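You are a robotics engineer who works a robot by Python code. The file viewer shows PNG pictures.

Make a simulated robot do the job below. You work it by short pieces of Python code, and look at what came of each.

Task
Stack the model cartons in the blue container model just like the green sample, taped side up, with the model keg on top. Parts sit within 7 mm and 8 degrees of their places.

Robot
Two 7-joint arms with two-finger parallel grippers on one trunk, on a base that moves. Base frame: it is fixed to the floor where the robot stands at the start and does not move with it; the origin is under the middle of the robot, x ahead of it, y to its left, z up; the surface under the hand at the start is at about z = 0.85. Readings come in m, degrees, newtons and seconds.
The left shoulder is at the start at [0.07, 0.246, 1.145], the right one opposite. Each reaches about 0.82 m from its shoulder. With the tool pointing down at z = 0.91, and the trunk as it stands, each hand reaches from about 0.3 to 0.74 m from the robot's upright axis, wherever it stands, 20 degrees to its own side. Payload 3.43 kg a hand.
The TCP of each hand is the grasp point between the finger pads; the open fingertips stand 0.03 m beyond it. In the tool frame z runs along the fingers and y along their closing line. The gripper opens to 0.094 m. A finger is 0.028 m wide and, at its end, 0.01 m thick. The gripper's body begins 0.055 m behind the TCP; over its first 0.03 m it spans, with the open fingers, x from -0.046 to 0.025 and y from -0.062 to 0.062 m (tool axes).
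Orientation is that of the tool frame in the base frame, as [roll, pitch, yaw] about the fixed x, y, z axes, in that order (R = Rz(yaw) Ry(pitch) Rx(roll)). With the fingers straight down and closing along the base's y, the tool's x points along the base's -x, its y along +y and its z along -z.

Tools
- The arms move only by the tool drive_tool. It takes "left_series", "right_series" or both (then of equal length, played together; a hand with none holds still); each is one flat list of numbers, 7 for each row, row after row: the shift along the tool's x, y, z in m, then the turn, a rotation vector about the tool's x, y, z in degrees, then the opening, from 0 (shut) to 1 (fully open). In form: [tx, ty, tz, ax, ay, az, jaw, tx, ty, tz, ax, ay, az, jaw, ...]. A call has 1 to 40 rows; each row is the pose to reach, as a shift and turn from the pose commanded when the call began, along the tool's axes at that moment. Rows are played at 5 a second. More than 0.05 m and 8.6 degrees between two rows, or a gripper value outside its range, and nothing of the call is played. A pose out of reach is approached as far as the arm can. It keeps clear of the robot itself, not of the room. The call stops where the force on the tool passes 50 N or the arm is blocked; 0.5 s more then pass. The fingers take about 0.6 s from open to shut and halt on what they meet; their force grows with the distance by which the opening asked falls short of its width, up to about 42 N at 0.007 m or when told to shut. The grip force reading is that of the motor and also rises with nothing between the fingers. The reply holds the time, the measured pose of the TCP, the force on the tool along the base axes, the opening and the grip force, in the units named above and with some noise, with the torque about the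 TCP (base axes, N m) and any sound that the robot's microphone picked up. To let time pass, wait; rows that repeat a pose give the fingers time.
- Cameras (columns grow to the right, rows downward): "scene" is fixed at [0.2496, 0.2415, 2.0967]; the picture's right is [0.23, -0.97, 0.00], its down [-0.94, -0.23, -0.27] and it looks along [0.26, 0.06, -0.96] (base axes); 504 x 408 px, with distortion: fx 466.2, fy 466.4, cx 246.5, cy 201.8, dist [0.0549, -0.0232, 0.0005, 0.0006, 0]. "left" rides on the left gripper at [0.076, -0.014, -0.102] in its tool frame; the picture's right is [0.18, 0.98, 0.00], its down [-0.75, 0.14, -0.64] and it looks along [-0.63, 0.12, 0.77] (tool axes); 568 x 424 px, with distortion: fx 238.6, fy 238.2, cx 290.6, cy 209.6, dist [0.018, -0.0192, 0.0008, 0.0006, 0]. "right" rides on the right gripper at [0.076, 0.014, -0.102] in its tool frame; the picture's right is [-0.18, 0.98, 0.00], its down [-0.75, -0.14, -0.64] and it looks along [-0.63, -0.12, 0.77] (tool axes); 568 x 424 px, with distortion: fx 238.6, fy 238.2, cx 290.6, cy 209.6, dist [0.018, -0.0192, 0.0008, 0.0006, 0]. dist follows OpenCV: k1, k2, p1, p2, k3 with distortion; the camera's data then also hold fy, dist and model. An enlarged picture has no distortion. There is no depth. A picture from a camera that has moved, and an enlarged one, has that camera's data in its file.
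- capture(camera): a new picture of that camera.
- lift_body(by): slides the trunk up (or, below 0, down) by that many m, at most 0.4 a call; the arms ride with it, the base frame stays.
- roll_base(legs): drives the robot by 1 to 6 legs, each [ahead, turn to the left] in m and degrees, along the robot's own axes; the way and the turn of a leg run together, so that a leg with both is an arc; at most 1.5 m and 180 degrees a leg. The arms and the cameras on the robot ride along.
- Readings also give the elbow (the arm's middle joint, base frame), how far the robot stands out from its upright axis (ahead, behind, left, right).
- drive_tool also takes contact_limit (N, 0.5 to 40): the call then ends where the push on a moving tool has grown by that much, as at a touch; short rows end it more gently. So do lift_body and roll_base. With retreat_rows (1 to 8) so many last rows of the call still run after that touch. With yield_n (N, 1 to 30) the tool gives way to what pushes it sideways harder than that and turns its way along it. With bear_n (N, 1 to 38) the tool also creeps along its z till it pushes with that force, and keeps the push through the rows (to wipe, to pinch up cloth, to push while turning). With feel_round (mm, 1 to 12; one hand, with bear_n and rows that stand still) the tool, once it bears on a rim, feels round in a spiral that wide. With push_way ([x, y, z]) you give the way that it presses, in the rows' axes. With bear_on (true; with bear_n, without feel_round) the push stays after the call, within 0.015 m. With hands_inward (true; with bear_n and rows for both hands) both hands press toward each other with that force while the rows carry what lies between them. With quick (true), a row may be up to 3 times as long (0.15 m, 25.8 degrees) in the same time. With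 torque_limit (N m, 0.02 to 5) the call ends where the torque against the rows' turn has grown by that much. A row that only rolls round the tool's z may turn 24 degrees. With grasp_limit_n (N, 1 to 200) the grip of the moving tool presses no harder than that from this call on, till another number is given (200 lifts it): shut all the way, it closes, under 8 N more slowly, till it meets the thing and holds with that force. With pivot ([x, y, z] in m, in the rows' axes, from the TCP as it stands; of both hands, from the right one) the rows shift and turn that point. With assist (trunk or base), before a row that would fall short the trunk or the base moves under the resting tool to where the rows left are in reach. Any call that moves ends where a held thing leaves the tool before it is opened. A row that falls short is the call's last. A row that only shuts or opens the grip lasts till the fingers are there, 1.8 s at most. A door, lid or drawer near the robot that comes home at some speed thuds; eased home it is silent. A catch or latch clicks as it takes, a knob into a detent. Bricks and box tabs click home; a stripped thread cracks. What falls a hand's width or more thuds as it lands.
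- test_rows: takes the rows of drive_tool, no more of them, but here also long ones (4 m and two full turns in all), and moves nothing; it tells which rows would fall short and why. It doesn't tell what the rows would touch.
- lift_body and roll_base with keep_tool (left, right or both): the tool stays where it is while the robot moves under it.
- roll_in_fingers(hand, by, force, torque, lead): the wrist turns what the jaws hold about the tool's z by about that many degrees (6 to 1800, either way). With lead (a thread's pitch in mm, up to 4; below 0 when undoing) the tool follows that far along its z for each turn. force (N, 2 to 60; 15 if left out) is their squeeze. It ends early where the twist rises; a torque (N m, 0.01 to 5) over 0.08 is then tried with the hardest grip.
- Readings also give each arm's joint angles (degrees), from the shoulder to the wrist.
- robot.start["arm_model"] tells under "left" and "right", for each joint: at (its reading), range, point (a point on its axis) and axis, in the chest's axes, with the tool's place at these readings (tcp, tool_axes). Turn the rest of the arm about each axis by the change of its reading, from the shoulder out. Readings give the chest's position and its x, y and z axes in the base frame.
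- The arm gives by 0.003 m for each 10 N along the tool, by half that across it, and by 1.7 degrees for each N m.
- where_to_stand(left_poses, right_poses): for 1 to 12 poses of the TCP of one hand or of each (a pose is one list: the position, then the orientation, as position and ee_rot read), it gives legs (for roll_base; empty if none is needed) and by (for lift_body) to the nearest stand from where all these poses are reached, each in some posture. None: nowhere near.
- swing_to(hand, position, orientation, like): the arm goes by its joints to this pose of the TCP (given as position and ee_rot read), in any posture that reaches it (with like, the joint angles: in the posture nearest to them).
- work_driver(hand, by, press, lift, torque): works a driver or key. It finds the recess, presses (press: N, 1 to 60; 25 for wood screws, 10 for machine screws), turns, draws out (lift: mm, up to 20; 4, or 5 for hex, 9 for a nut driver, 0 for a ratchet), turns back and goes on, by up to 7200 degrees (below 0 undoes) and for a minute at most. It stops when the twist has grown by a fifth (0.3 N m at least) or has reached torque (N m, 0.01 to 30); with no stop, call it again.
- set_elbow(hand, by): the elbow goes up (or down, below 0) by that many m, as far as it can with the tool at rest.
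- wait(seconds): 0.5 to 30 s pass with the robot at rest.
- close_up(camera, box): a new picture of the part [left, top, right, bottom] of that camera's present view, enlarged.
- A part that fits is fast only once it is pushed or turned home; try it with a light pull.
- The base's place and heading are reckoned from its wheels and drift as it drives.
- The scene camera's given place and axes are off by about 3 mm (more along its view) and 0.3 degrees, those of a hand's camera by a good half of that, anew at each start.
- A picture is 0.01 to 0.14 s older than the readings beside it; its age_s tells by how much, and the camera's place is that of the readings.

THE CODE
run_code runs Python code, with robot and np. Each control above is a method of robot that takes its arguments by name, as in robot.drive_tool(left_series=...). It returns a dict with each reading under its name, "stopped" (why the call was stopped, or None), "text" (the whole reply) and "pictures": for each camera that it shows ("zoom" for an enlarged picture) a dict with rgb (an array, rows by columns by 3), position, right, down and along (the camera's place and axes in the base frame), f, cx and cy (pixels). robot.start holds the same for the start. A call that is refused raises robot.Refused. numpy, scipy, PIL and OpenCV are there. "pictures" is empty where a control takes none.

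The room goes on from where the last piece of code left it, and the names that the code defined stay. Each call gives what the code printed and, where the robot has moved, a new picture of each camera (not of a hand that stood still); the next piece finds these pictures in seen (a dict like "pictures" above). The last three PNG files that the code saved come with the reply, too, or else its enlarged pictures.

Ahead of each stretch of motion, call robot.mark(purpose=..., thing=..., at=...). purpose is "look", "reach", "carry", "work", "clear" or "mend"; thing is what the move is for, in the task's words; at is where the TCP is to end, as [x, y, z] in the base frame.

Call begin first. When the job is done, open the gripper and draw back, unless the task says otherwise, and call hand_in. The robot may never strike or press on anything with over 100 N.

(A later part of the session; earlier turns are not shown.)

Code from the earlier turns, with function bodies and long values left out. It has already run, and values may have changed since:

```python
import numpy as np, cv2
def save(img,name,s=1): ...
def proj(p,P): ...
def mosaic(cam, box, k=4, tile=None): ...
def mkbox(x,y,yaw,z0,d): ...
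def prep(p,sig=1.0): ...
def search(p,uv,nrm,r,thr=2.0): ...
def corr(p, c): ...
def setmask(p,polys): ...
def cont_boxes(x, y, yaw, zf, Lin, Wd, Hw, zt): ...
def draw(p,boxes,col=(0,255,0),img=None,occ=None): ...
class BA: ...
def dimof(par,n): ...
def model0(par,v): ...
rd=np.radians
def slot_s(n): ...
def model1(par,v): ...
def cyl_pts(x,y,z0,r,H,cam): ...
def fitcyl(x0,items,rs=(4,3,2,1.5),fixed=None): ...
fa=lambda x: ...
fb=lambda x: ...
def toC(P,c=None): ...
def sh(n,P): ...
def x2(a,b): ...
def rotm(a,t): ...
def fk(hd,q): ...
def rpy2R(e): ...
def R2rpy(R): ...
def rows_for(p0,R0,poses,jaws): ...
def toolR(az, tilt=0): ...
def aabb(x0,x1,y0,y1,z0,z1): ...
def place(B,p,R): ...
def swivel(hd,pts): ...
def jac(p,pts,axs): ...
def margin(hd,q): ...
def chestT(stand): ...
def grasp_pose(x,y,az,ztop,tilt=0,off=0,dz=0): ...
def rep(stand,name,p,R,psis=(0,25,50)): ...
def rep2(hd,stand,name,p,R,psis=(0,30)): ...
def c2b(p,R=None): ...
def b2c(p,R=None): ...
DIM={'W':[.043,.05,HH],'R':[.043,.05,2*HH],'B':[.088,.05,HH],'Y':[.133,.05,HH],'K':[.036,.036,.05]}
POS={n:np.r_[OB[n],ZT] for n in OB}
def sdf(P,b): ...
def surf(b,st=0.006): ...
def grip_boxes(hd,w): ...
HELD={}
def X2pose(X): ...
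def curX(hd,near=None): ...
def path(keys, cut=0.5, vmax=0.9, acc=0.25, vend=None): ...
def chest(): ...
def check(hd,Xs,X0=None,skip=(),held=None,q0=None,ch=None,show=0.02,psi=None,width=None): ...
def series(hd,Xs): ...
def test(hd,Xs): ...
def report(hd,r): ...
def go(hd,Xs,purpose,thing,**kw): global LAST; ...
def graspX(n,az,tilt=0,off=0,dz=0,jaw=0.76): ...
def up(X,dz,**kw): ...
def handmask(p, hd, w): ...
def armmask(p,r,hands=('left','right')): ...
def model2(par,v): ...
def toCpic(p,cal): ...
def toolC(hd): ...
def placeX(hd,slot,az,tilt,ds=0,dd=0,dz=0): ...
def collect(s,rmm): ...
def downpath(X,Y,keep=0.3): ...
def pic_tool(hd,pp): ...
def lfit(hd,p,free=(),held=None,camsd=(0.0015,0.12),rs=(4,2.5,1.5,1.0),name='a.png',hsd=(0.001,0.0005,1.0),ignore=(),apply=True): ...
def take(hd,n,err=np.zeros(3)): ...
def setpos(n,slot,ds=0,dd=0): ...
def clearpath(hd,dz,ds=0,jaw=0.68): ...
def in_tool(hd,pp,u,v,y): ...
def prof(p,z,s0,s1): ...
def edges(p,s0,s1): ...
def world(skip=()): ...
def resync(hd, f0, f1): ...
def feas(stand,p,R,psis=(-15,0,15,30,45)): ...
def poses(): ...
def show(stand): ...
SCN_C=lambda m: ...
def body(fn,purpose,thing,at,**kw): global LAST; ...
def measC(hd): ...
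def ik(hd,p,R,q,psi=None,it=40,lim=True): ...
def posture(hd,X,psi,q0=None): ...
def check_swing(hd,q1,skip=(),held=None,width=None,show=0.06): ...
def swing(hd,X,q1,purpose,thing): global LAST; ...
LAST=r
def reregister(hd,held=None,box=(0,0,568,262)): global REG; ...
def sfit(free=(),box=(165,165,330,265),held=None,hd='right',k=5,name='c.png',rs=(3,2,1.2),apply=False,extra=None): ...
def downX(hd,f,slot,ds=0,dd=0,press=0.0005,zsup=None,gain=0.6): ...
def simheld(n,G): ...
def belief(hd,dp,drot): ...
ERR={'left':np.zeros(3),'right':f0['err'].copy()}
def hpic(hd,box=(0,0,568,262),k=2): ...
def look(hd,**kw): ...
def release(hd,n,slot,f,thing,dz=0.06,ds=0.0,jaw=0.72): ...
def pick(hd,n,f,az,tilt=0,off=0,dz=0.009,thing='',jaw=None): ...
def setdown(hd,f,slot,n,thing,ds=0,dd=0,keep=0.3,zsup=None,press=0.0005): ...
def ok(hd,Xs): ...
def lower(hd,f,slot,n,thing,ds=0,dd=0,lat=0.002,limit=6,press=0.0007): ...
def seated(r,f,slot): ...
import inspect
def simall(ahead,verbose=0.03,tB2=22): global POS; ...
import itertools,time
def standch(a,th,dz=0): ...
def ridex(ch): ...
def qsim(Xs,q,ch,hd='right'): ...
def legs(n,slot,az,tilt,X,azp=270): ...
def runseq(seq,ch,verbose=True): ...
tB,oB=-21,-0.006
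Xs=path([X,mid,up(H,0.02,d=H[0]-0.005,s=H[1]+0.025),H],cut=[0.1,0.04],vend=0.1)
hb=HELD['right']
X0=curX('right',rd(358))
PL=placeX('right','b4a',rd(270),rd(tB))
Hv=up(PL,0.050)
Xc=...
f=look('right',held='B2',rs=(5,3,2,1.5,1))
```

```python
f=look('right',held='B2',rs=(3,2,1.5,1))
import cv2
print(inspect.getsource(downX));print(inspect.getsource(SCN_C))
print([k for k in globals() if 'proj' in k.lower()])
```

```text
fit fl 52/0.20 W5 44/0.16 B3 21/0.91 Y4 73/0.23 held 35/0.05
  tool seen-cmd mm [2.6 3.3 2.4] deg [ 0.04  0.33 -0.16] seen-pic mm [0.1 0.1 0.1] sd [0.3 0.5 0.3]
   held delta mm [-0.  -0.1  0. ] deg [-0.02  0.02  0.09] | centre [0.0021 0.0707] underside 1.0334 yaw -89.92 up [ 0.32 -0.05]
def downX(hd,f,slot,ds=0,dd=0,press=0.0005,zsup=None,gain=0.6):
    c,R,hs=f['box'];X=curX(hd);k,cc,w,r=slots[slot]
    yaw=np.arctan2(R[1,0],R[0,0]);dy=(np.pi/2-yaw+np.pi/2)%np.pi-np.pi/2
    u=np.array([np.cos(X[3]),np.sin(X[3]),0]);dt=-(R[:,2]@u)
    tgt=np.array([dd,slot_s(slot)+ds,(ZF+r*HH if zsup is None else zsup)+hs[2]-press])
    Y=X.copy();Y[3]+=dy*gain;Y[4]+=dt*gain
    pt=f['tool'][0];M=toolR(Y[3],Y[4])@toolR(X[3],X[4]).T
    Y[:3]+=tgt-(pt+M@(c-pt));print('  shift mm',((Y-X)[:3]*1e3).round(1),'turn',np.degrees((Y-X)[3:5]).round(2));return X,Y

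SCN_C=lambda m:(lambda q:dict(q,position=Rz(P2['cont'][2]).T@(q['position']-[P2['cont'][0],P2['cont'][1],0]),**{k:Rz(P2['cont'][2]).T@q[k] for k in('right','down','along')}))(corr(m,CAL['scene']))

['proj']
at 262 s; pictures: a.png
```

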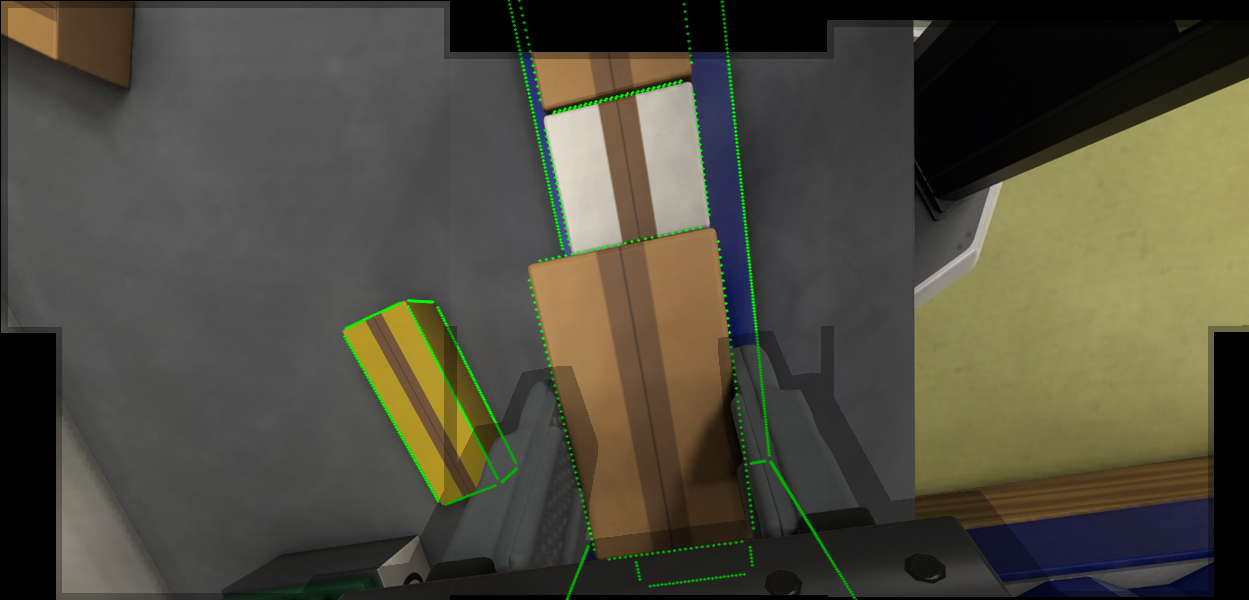

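```python
def outline(boxes,box,k=6,name='c.png',sc=2.5):
    m=mosaic('scene',list(box),k);p=SCN_C(m);im=cv2.resize(np.ascontiguousarray(p['rgb']).astype(np.uint8),None,fx=sc,fy=sc,interpolation=cv2.INTER_CUBIC)
    for c,R,hs in boxes:
        C=np.array([c+R@(hs*np.array(s)) for s in itertools.product((-1,1),repeat=3)]);uv=(np.array(proj(p,C))[:,:2]+.5)*sc-.5
        for i in range(8):
            for b in(1,2,4):
                if not i&b:
                    for t in np.linspace(0,1,14): x,y=uv[i]*(1-t)+uv[i|b]*t;cv2.circle(im,(int(round(x)),int(round(y))),1,(0,255,0),-1)
    save(im,name,1)
outline([f['box'],mkbox(*POS['W5'],DIM['W'])],(195,185,265,235))
```

```text
at 262 s; pictures: c.png
```

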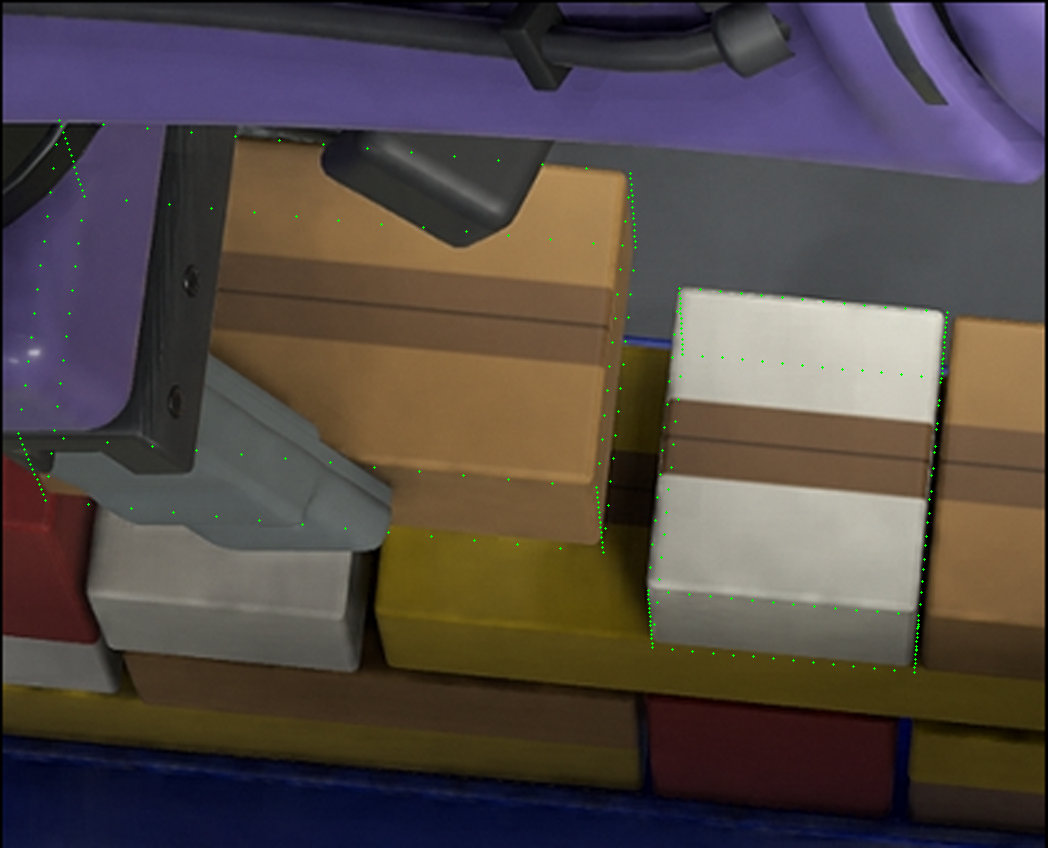

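```python
X,Y=downX('right',f,'b4a',-0.0004,0.0,press=0.0005)
check('right',path([X,Y]),X,held=HELD['right'],width=.05,show=0.02)
r,f=lower('right',f,'b4a','B2','brown model carton',ds=-0.0004,dd=0.0,press=0.0005)
print(r['stopped'],f['box'][0])
```

```text
shift mm [ -2.1  -3.6 -53. ] turn [-0.05 -0.03]
 rows 6 ik err 0.0000 joint margins [ 31   8 105  53 159  75 153] end q [134 -15  39  91  -5 -81  18]
  close: held/W4 -2.9@5, held/Y2 -2.9@5, held/W5 0.1@5, held/R2 3.7@2, tip/W4 12.6@5, tip/Y2 16.3@5, lump/wl 16.6@5
  shift mm [ -2.1  -3.6 -53. ] turn [-0.05 -0.03]
t 265.2 stopped: None | at C [0.002  0.0818 1.0312] err mm [4.4 5.9 4.6] deg [-0.07  0.28 -0.07]
  F [0.7, 0.3, 5.2] T [-0.05, -0.04, 0.02] w 0.0492 grip 20.2 q [131.9, -12.5, 41.4, 88.9, -6.9, -84.4, 21.0] elbow C [-0.033 -0.12   1.403] chest z 1.233 swivel 23
  extra {'left_mean force': [0.16, -0.04, 0.01], 'right_mean force': [0.91, 0.25, 4.15], "right joints allow a turn about the tool's z of": [20.0, -260.0], 'stops so far': '1, the hardest at 74 N'}
fit fl 27/0.16 W5 49/0.11 Y4 82/0.22 held 35/0.03
  tool seen-cmd mm [2.2 3.7 3.6] deg [ 0.13  0.24 -0.05] seen-pic mm [-0.4  0.4  1.3] sd [0.3 0.4 0.3]
   held delta mm [-0.1  0.1  0. ] deg [ 0.02 -0.04 -0.27] | centre [-0.0002  0.0677] underside 0.9818 yaw -90.13 up [ 0.2  -0.07]
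None [-0.0002  0.0677  1.0017]
at 265 s; pictures: scene, right, a.png
```

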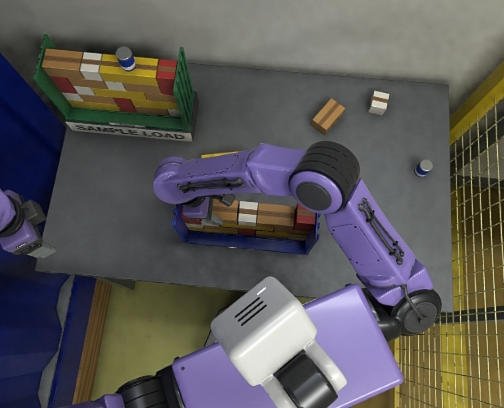

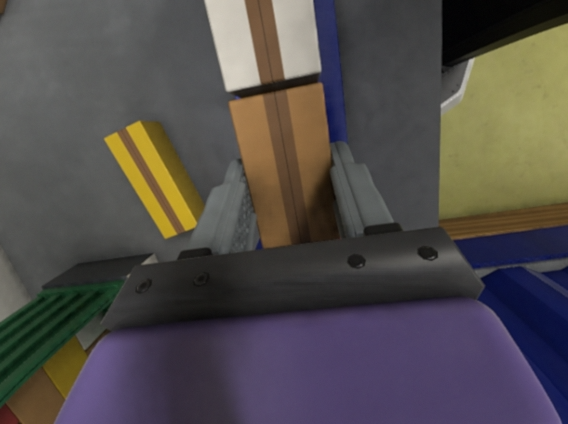

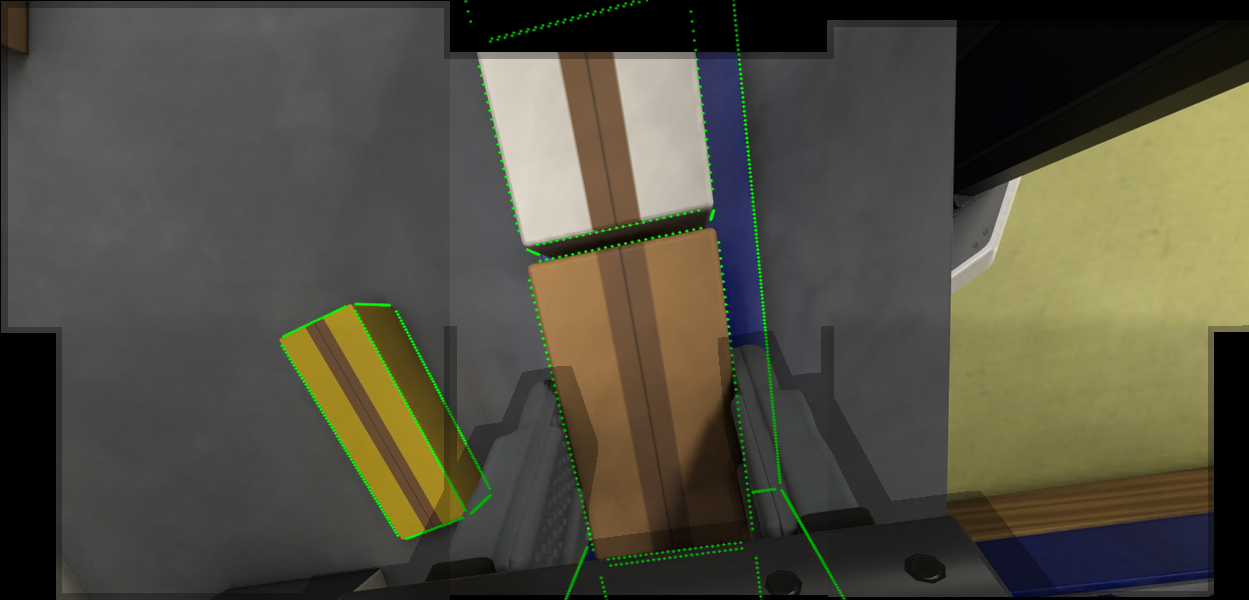

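```python
seated(r,f,'b4a')
belief('right',[0.0015,0.001,0.002],[0,0.2,0]);ERR['right']=np.array([0.001,0.002,0.0003])
f=release('right','B2','b4a',f,'brown model carton',0.055,-0.012)
X=curX('right',rd(270));t1=-5
G=graspX('B1',rd(325),rd(t1),0,0.0095,0.72);H=up(G,0.04)
mid=np.r_[0.16,-0.03,1.085,(X[3]*.6+H[3]*.4),(X[4]*.6+H[4]*.4),0.72]
Xs=path([X,mid,up(H,0.025,d=H[0]-0.015,s=H[1]+0.015),H],cut=[0.08,0.04],vend=0.1)
q=check('right',Xs,X,show=0.06);ok('right',Xs)
```

```text
t 267.6 stopped: None | at C [0.0011 0.0678 1.0825] err mm [ 2.1  2.9 -1.1] deg [-0.07 -0.19  0.01]
  F [0.2, 1.2, -0.1] T [0.0, 0.04, 0.01] w 0.0672 grip 0.0 q [139.4, -8.7, 43.3, 92.6, -2.7, -89.4, 21.4] elbow C [-0.044 -0.147  1.436] chest z 1.2329 swivel 21
  extra {"right joints allow a turn about the tool's z of": [30.0, -260.0], 'stops so far': '1, the hardest at 74 N'}
fit wl 16/0.02 fl 71/0.32 W5 44/0.05 R2 11/0.15 B2 90/0.19 B3 33/0.18 Y4 53/0.25
  tool seen-cmd mm [ 0.5  1.1 -1.8] deg [ 0.05 -0.17 -0.  ] seen-pic mm [-0.5 -0.9 -2.1] sd [0.3 0.4 0.2]
   B2 moved mm [-3.2  0. ] deg 0.0 now [-0.0034  0.0678] 90.0 sd [0.2 0.2]
 rows 18 ik err 0.0000 joint margins [ 30  15 104  45 114  75  90] end q [109  45  38  72 -49 -69 -82]
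  close: tip/B1 20.4@17, tip/B2 29.9@1, tip/W5 30.6@4, tip/B3 43.1@4, fin/B1 49.0@17, tip/R2 56.4@0, fin/B2 57.4@1, tip/table 58.2@17, fin/W5 59.1@4
at 268 s; pictures: scene, right, b.png
```

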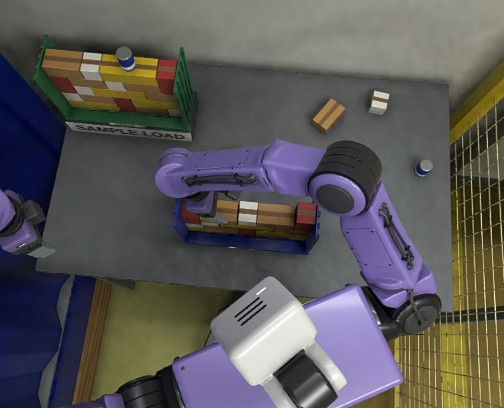

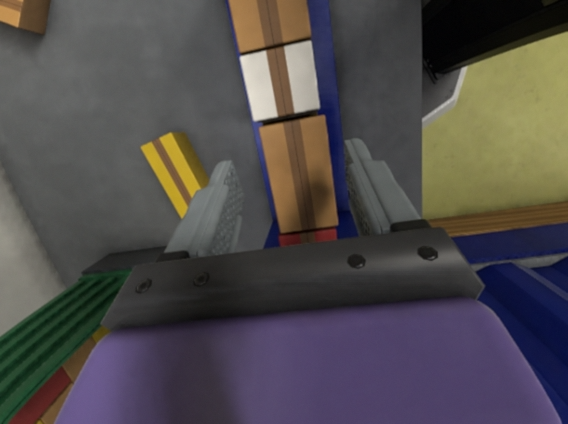

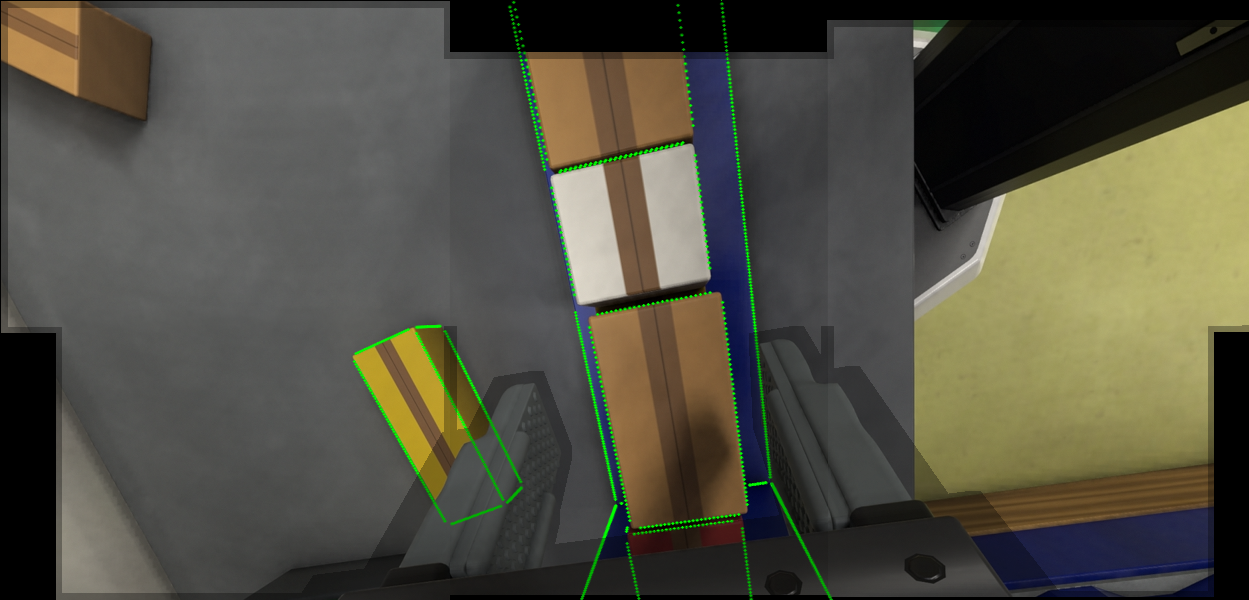

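```python
r=go('right',Xs,'reach','brown model carton');ERR['right']=np.array([-0.0005,-0.001,0.0])
f=look('right',free=['B1'],rs=(5,3,2,1.2))
sp=sfit(['B2','W5','R2','W4','B3','R1'])
```

```text
t 271.4 stopped: None | at C [ 0.3423 -0.1942  0.9398] err mm [1.7 3.4 0.8] deg [-0.38  0.14 -0.19]
  F [-0.1, 0.0, -0.4] T [0.02, 0.0, -0.01] w 0.0672 grip 0.0 q [108.4, 44.3, 39.2, 71.4, -48.8, -70.2, -81.2] elbow C [ 0.088 -0.362  1.284] chest z 1.2332 swivel 52
  extra {"right joints allow a turn about the tool's z of": [300.0, -100.0], 'stops so far': '1, the hardest at 74 N'}
fit B1 132/0.09
  tool seen-cmd mm [-0.5 -1.   0.3] deg [-0.38  0.11 -0.17] seen-pic mm [ 0.  -0.   0.3] sd [2.  1.6 1.2]
   B1 moved mm [-0.2 -0.5] deg 0.1 now [ 0.3417 -0.1989] -34.6 sd [2. 2.]
scene fit wl 103/0.26 wr 94/0.18 W1 4/0.48 W3 19/0.22 W4 17/0.07 W5 41/0.06 R1 84/0.13 R2 61/0.06 R3 11/0.23 B2 68/0.08 B3 71/0.16 B4 41/0.25 B5 23/0.52 B6 10/0.09 Y1 66/0.21 Y2 36/0.22 Y3 13/0.45 Y4 79/0.28
   B2 moved mm [0.5 0.6] deg 0.0 now [-0.0029  0.0684] sd [0.1 0.2]
   W5 moved mm [0.4 0.5] deg 0.1 now [ 0.0001 -0.0013] sd [0.2 0.2]
   R2 moved mm [ 0.1 -0.2] deg -0.3 now [-0.0001  0.1356] sd [0.2 0.2]
   W4 moved mm [ 0.1 -0. ] deg 0.1 now [-0.0008  0.0918] sd [0.3 0.6]
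   B3 moved mm [ 0.4 -0.5] deg 0.0 now [-0.0004 -0.0682] sd [0.2 0.2]
   R1 moved mm [ 0.5 -0.6] deg -0.0 now [-0.0006 -0.1357] sd [0.2 0.1]
at 271 s; pictures: scene, right, a.png, c.png
```

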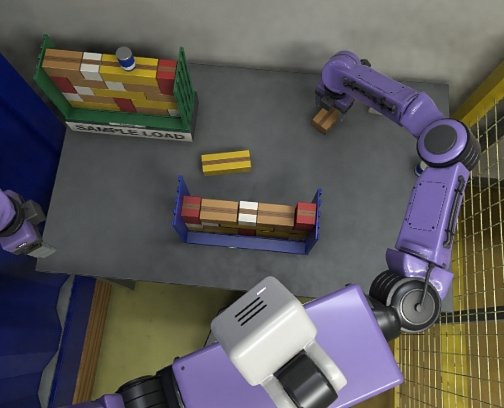

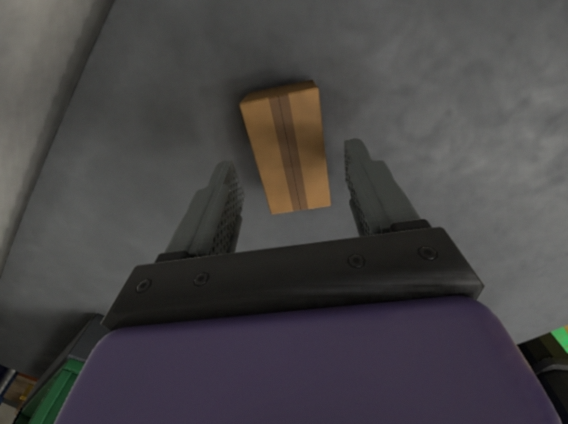

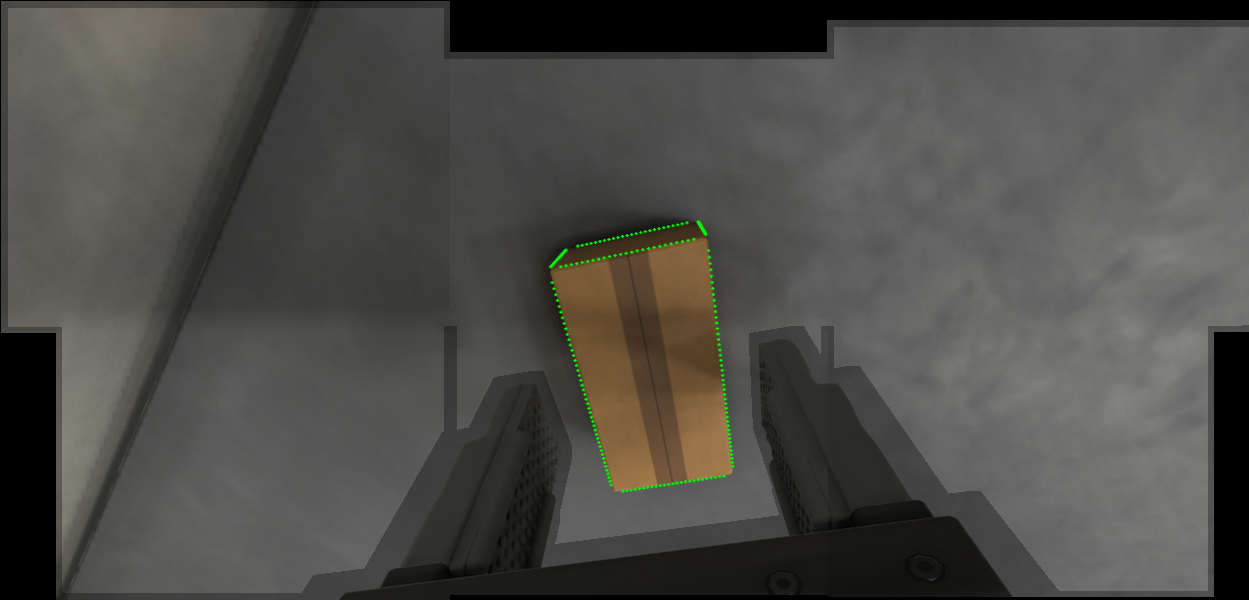

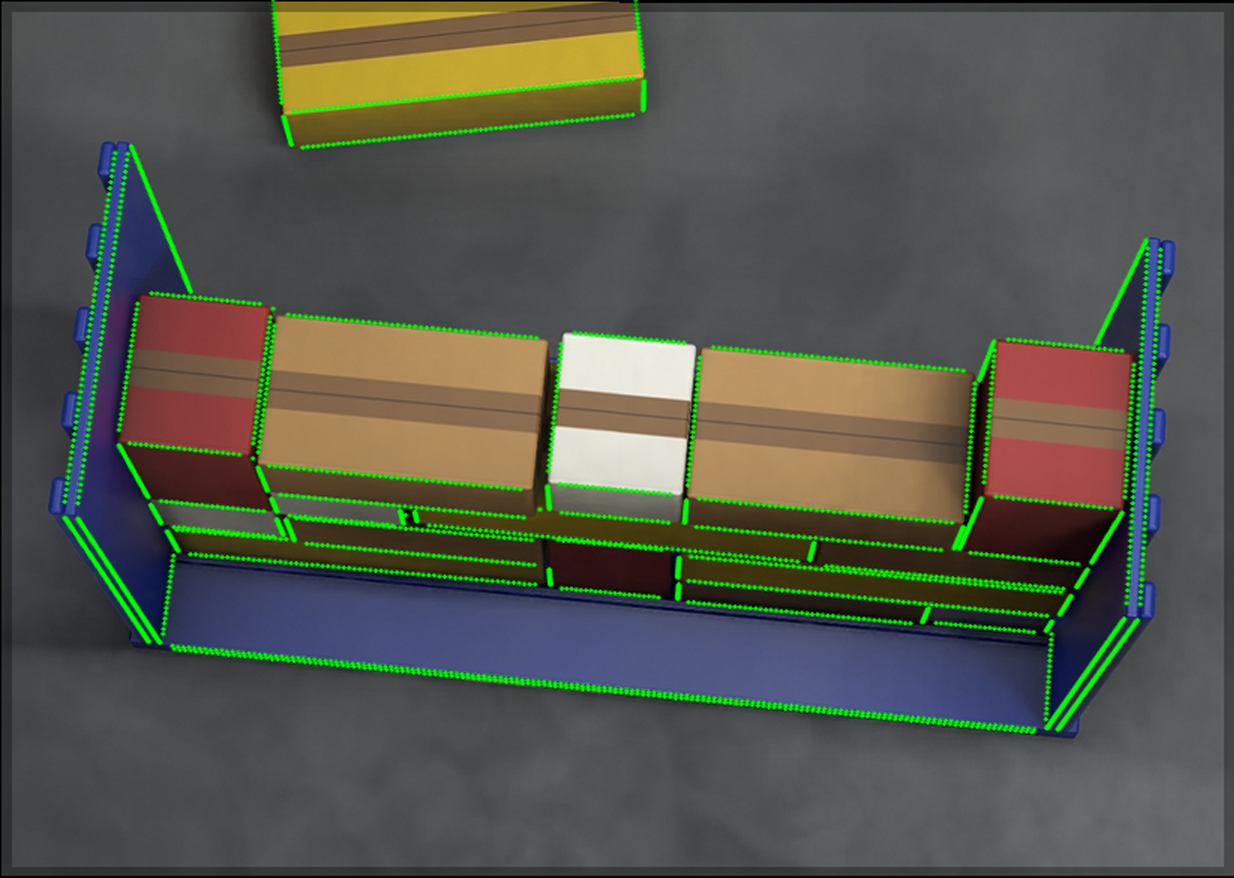

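```python
POS['B2'][:2]=[-0.0031,0.0681];POS['W5'][:2]=[-0.0001,-0.0015];POS['B3'][:2]=[-0.0006,-0.068];POS['R1'][1]=-0.1354
f=pick('right','B1',f,rd(325),rd(t1),0.0,0.0095,'brown model carton')
hb=HELD['right'];X0=curX('right',rd(325));PL=placeX('right','b5',rd(270),rd(t1));Hv=up(PL,0.012,s=PL[1]-0.009)
Xc=path([X0,up(X0,0.10,d=X0[0]-0.01),np.r_[0.16,0.01,1.125,rd(285),rd(t1),0],up(Hv,0.03,s=Hv[1]-0.02),Hv],cut=[0.06,0.1,0.03],vend=0.1)
check('right',Xc,X0,held=hb,width=.05,show=0.05);ok('right',Xc)
print(hb,PL)
```

```text
t 275.3 stopped: None | at C [ 0.3426 -0.195   0.8996] err mm [1.7 2.1 0.8] deg [-0.38  0.14 -0.24]
  F [0.0, -1.2, 0.5] T [-0.01, 0.03, 0.01] w 0.0495 grip 20.4 q [102.8, 42.1, 39.0, 67.9, -49.5, -65.2, -83.4] elbow C [ 0.095 -0.351  1.263] chest z 1.2332 swivel 49
  extra {'left_mean force': [-0.13, 0.04, 0.0], 'right_mean force': [0.01, -0.06, 0.02], "right joints allow a turn about the tool's z of": [300.0, -90.0], 'stops so far': '1, the hardest at 74 N'}
fit held 73/0.09
  tool seen-cmd mm [-0.5 -1.   0.3] deg [-0.41  0.   -0.32] seen-pic mm [-0. -0. -0.] sd [2. 2. 2.]
   held delta mm [ 0.2  0.6 -0.5] deg [0.21 0.11 0.09] | centre [ 0.3421 -0.1988] underside 0.8492 yaw -34.84 up [-0.03  0.17]
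 rows 21 ik err 0.0000 joint margins [ 26  19 101  44 114  82  88] end q [140  -4  46  96 -12 -71  17]
  close: held/table -1.0@0, held/wl 10.9@20, held/B2 11.8@20, held/R2 11.9@20, tip/table 17.9@0, tip/R2 30.7@20, tip/B2 31.0@20, held/W5 39.2@18, fin/wl 40.4@20, tip/wl 40.7@20, fin/table 47.7@0
(array([-0.0011, -0.0006,  0.03  ]), array([[ 0.996 , -0.0013,  0.0891],
       [-0.0016, -1.    ,  0.0037],
       [ 0.0891, -0.0039, -0.996 ]]), array([0.044 , 0.025 , 0.0199])) [-0.0006  0.114   1.0706  4.7124 -0.0873  0.    ]
at 275 s; pictures: scene, right, b.png
```

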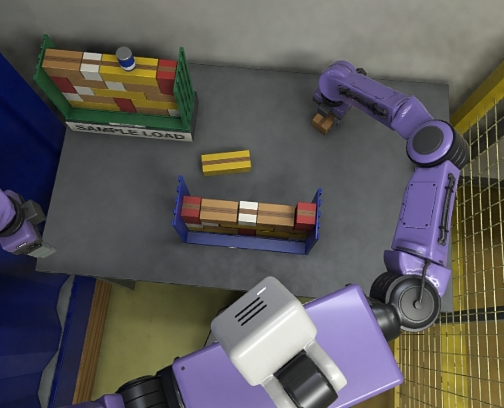

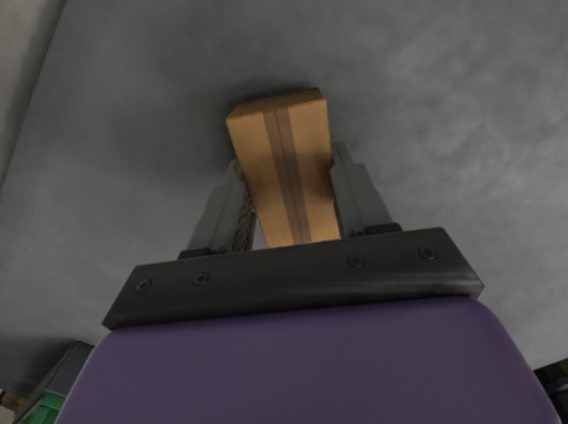

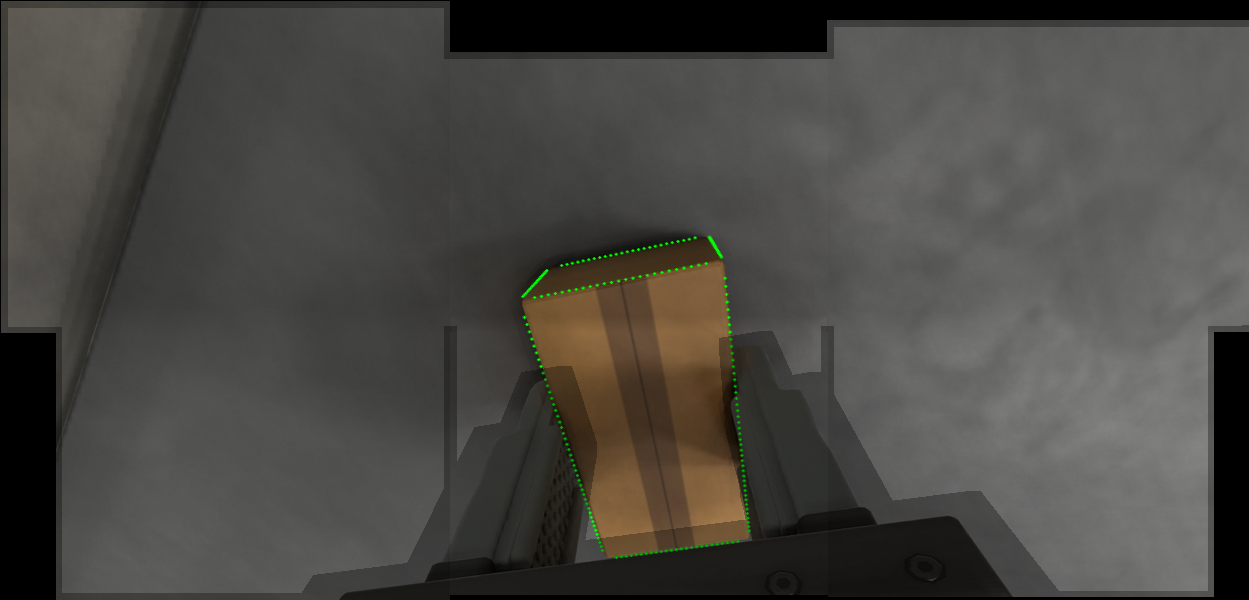

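```python
r=go('right',Xc,'carry','brown model carton');ERR['right']=np.array([0.001,0.002,0.0])
f=look('right',held='B1',rs=(4,3,2,1.5,1))
outline([f['box'],mkbox(*POS['W5'],DIM['W'])],(170,180,265,240),sc=2)
```

```text
t 279.7 stopped: None | at C [0.0021 0.11   1.0829] err mm [2.7 4.9 0.3] deg [-0.3   0.1   0.18]
  F [0.2, 0.0, -0.6] T [0.04, 0.0, -0.01] w 0.0495 grip 20.3 q [139.4, -4.7, 45.6, 94.7, -11.1, -72.0, 16.2] elbow C [-0.035 -0.164  1.438] chest z 1.2329 swivel 25
  extra {"right joints allow a turn about the tool's z of": [60.0, -260.0], 'stops so far': '1, the hardest at 74 N'}
fit fl 44/0.13 W5 38/0.10 B2 43/0.19 Y4 107/0.21 held 65/0.15
  tool seen-cmd mm [ 1.9  2.6 -0.1] deg [-0.14  0.01  0.07] seen-pic mm [ 0.9  0.6 -0.1] sd [0.3 0.4 0.3]
   held delta mm [ 0.  -0.1  0.1] deg [ 0.34  0.4  -0.1 ] | centre [0.0017 0.106 ] underside 1.0328 yaw -89.94 up [-0.55 -0.36]
at 280 s; pictures: scene, right, a.png, c.png
```

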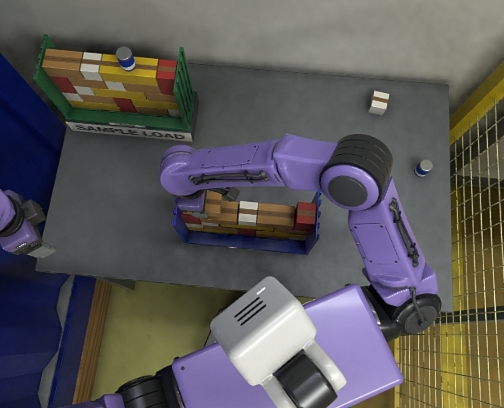

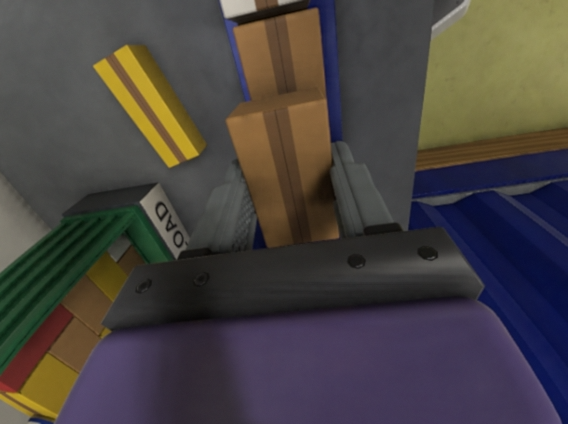

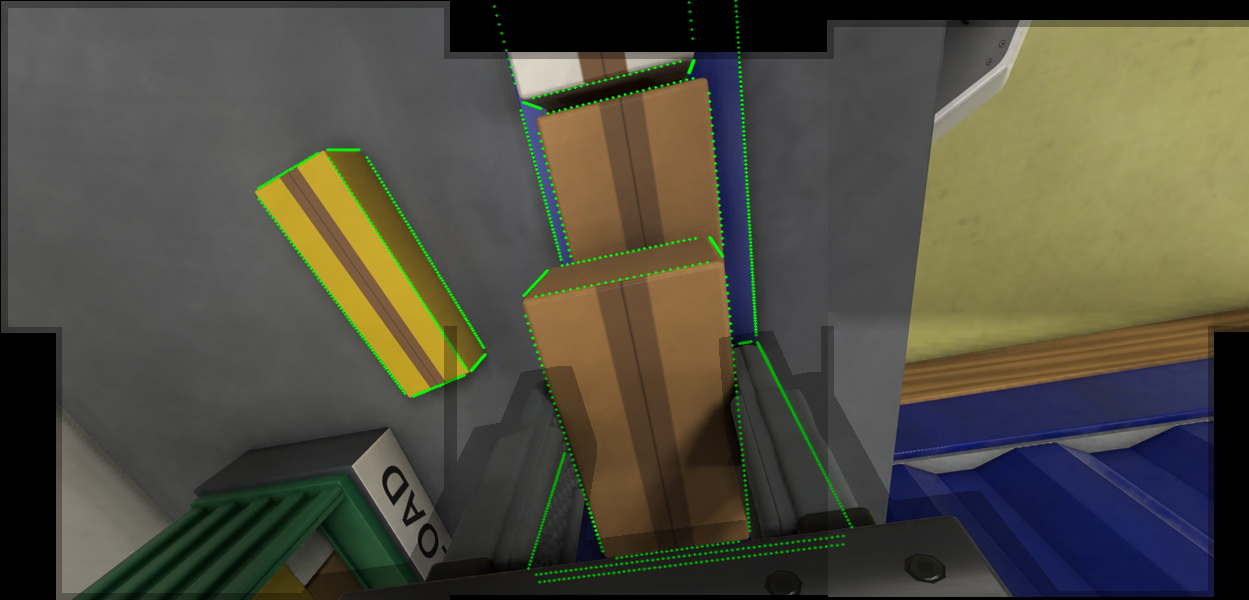

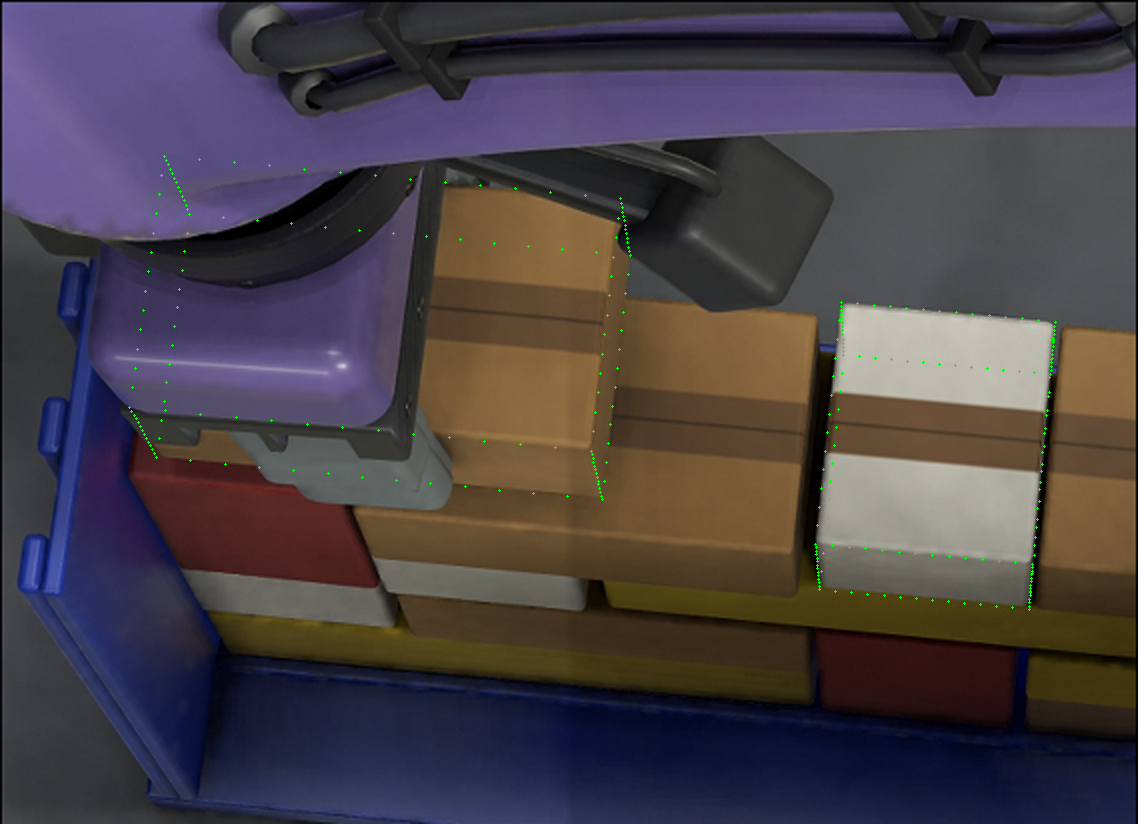

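```python
r,f=setdown('right',f,'b5','B1','brown model carton',ds=0.0004,dd=0.0,press=0.0003)
seated(r,f,'b5')
print('seated')
```

```text
shift mm [ -1.7   7.  -12.3] turn [-0.04 -0.22]
t 281.5 stopped: None | at C [-0.0001  0.1158  1.0723] err mm [2.2 3.8 2. ] deg [ 0.02  0.1  -0.29]
  F [0.8, 0.2, 5.1] T [-0.01, 0.11, 0.05] w 0.0495 grip 20.0 q [137.8, -6.3, 45.2, 93.4, -11.4, -70.8, 16.5] elbow C [-0.033 -0.156  1.428] chest z 1.2329 swivel 25
  extra {'left_mean force': [-0.13, -0.08, -0.27], 'right_mean force': [0.37, -0.16, 4.73], "right joints allow a turn about the tool's z of": [50.0, -260.0], 'stops so far': '1, the hardest at 74 N'}
fit fl 28/0.08 W5 7/0.05 B2 37/0.22 Y4 108/0.19 held 70/0.19
  tool seen-cmd mm [1.2 2.2 1.1] deg [ 0.14  0.21 -0.38] seen-pic mm [-0.6 -0.3  1.2] sd [0.3 0.4 0.3]
   held delta mm [ 0.2 -0.2  0.1] deg [-0.52 -0.11 -0.05] | centre [-0.001   0.1126] underside 1.0218 yaw -90.48 up [ 0.18 -0.32]
seated
at 282 s; pictures: scene, right, a.png
```

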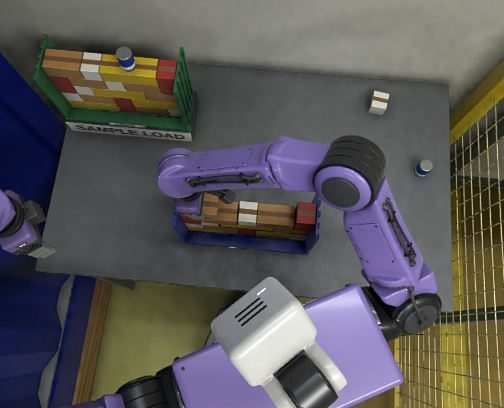

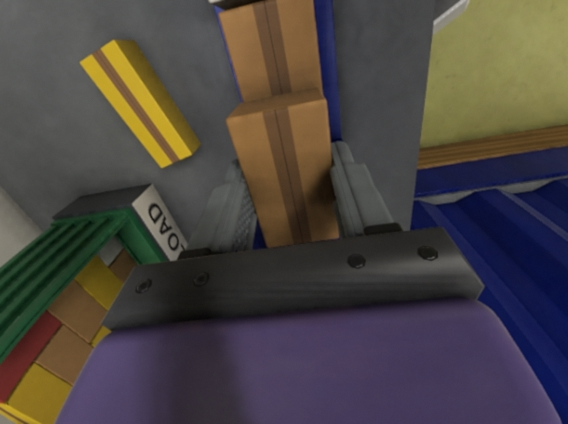

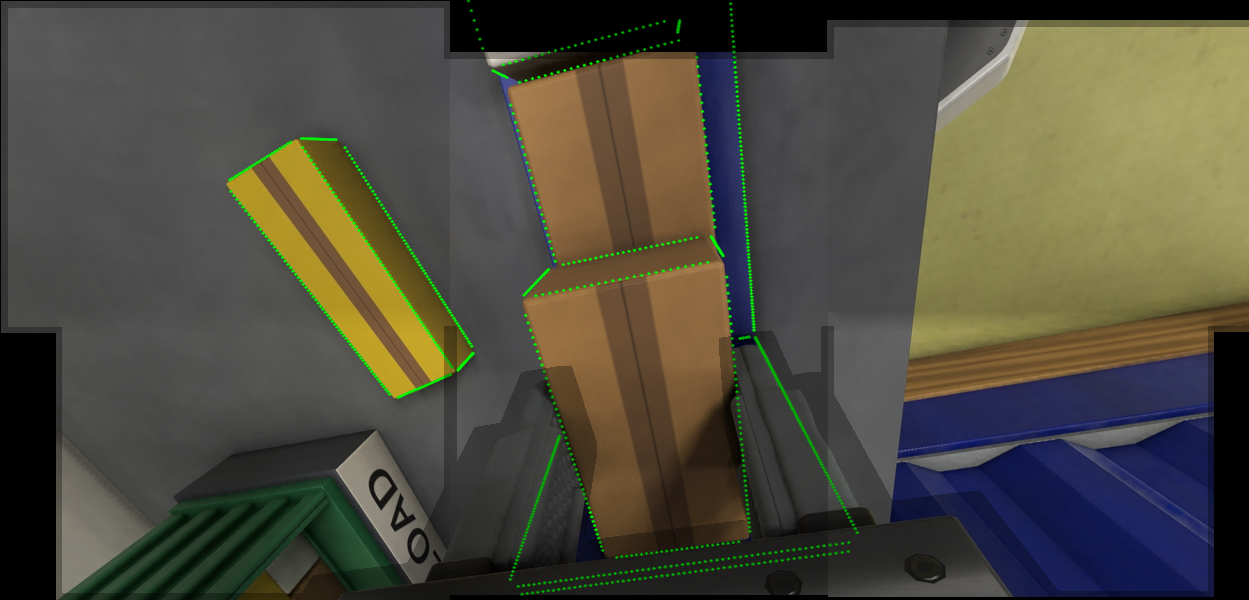

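```python
def release(hd,n,slot,f,thing,dz=0.06,ds=0.0,jaw=0.72):
    c=f['box'][0];setpos(n,slot,c[1]-slot_s(slot),c[0])
    F=LAST.get(hd+'_mean force',LAST[hd+'_force'])[2];e=max(0,F-1.0)*0.0003
    Xs=clearpath(hd,dz,ds,jaw)
    if e>0.0003: Xs[:,2]+=e;Xs=np.vstack([up(Xs[0],0,jaw=0),Xs])
    r=go(hd,Xs,'clear',thing);assert r['stopped'] is None
    return look(hd,free=[n],rs=(3,2.5,1.5,1.0),name='b.png')
ERR['right']=np.array([0.001,0.002,-0.0005])
f=release('right','B1','b5',f,'brown model carton',0.045,-0.008)
X=curX('right',rd(270));t4=-12
G=graspX('Y4',rd(282),rd(t4),0,0.0095,0.72);H=up(G,0.04)
mid=np.r_[0.15,0.085,1.11,(X[3]*.4+H[3]*.6),(X[4]*.4+H[4]*.6),0.72]
Xs=path([X,mid,up(H,0.03),H],cut=[0.07,0.03],vend=0.1)
q=check('right',Xs,X,show=0.07);ok('right',Xs);check('right',path([H,G]),H,q0=q,show=0.07)
```

```text
t 283.5 stopped: None | at C [-0.0004  0.1097  1.1151] err mm [ 1.8  5.7 -1.3] deg [ 0.02  0.1  -0.29]
  F [-0.1, 0.6, -0.8] T [-0.02, -0.03, -0.04] w 0.0673 grip 0.0 q [142.2, -3.0, 47.4, 94.0, -7.8, -77.0, 17.6] elbow C [-0.037 -0.173  1.448] chest z 1.2332 swivel 25
  extra {"right joints allow a turn about the tool's z of": [70.0, -260.0], 'stops so far': '1, the hardest at 74 N'}
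fit wl 38/0.13 fl 53/0.12 W5 45/0.10 B1 126/0.25 B2 45/0.15 Y4 109/0.21
  tool seen-cmd mm [ 1.3  3.3 -0.8] deg [ 0.1   0.1  -0.32] seen-pic mm [ 0.3  1.3 -0.3] sd [0.3 0.3 0.2]
   B1 moved mm [0.2 0.1] deg -0.6 now [-0.0007  0.1126] 89.4 sd [0.2 0.2]
 rows 14 ik err 0.0000 joint margins [ 27  20  99  48 139  77 154] end q [109  -3  34  66 -25 -76  -8]
  close: tip/Y4 19.4@13, tip/B1 21.0@3, fore/sample 37.2@13, wrist/sample 42.2@13, body/sample 43.8@13, flange/sample 45.5@13, tip/wl 46.7@0, fin/Y4 47.1@13, fin/B1 50.0@4, tip/table 57.0@13, lump/sample 58.4@13, fin/sample 58.7@13, tip/B2 60.8@3, fin/wl 61.4@0, tip/R2 61.9@3, body/wl 68.4@10
 rows 5 ik err 0.0000 joint margins [ 61  19 113  60 136  88 163] end q [103  -4  32  62 -28 -73  -9]
  close: tip/Y4 8.8@3, fin/Y4 10.8@4, tip/table 17.0@4, fore/sample 37.2@2, wrist/sample 42.2@2, body/sample 43.8@0, flange/sample 45.5@0, fin/table 46.1@4, lump/Y4 56.7@4, body/Y4 57.9@4, lump/sample 58.4@0, fin/sample 58.7@0, fore/wl 63.2@4, tip/floor 67.2@4, wrist/wl 68.2@4, fin/floor 68.7@4, body/wl 69.3@0, flange/wl 69.4@2
at 283 s; pictures: scene, right, b.png
```

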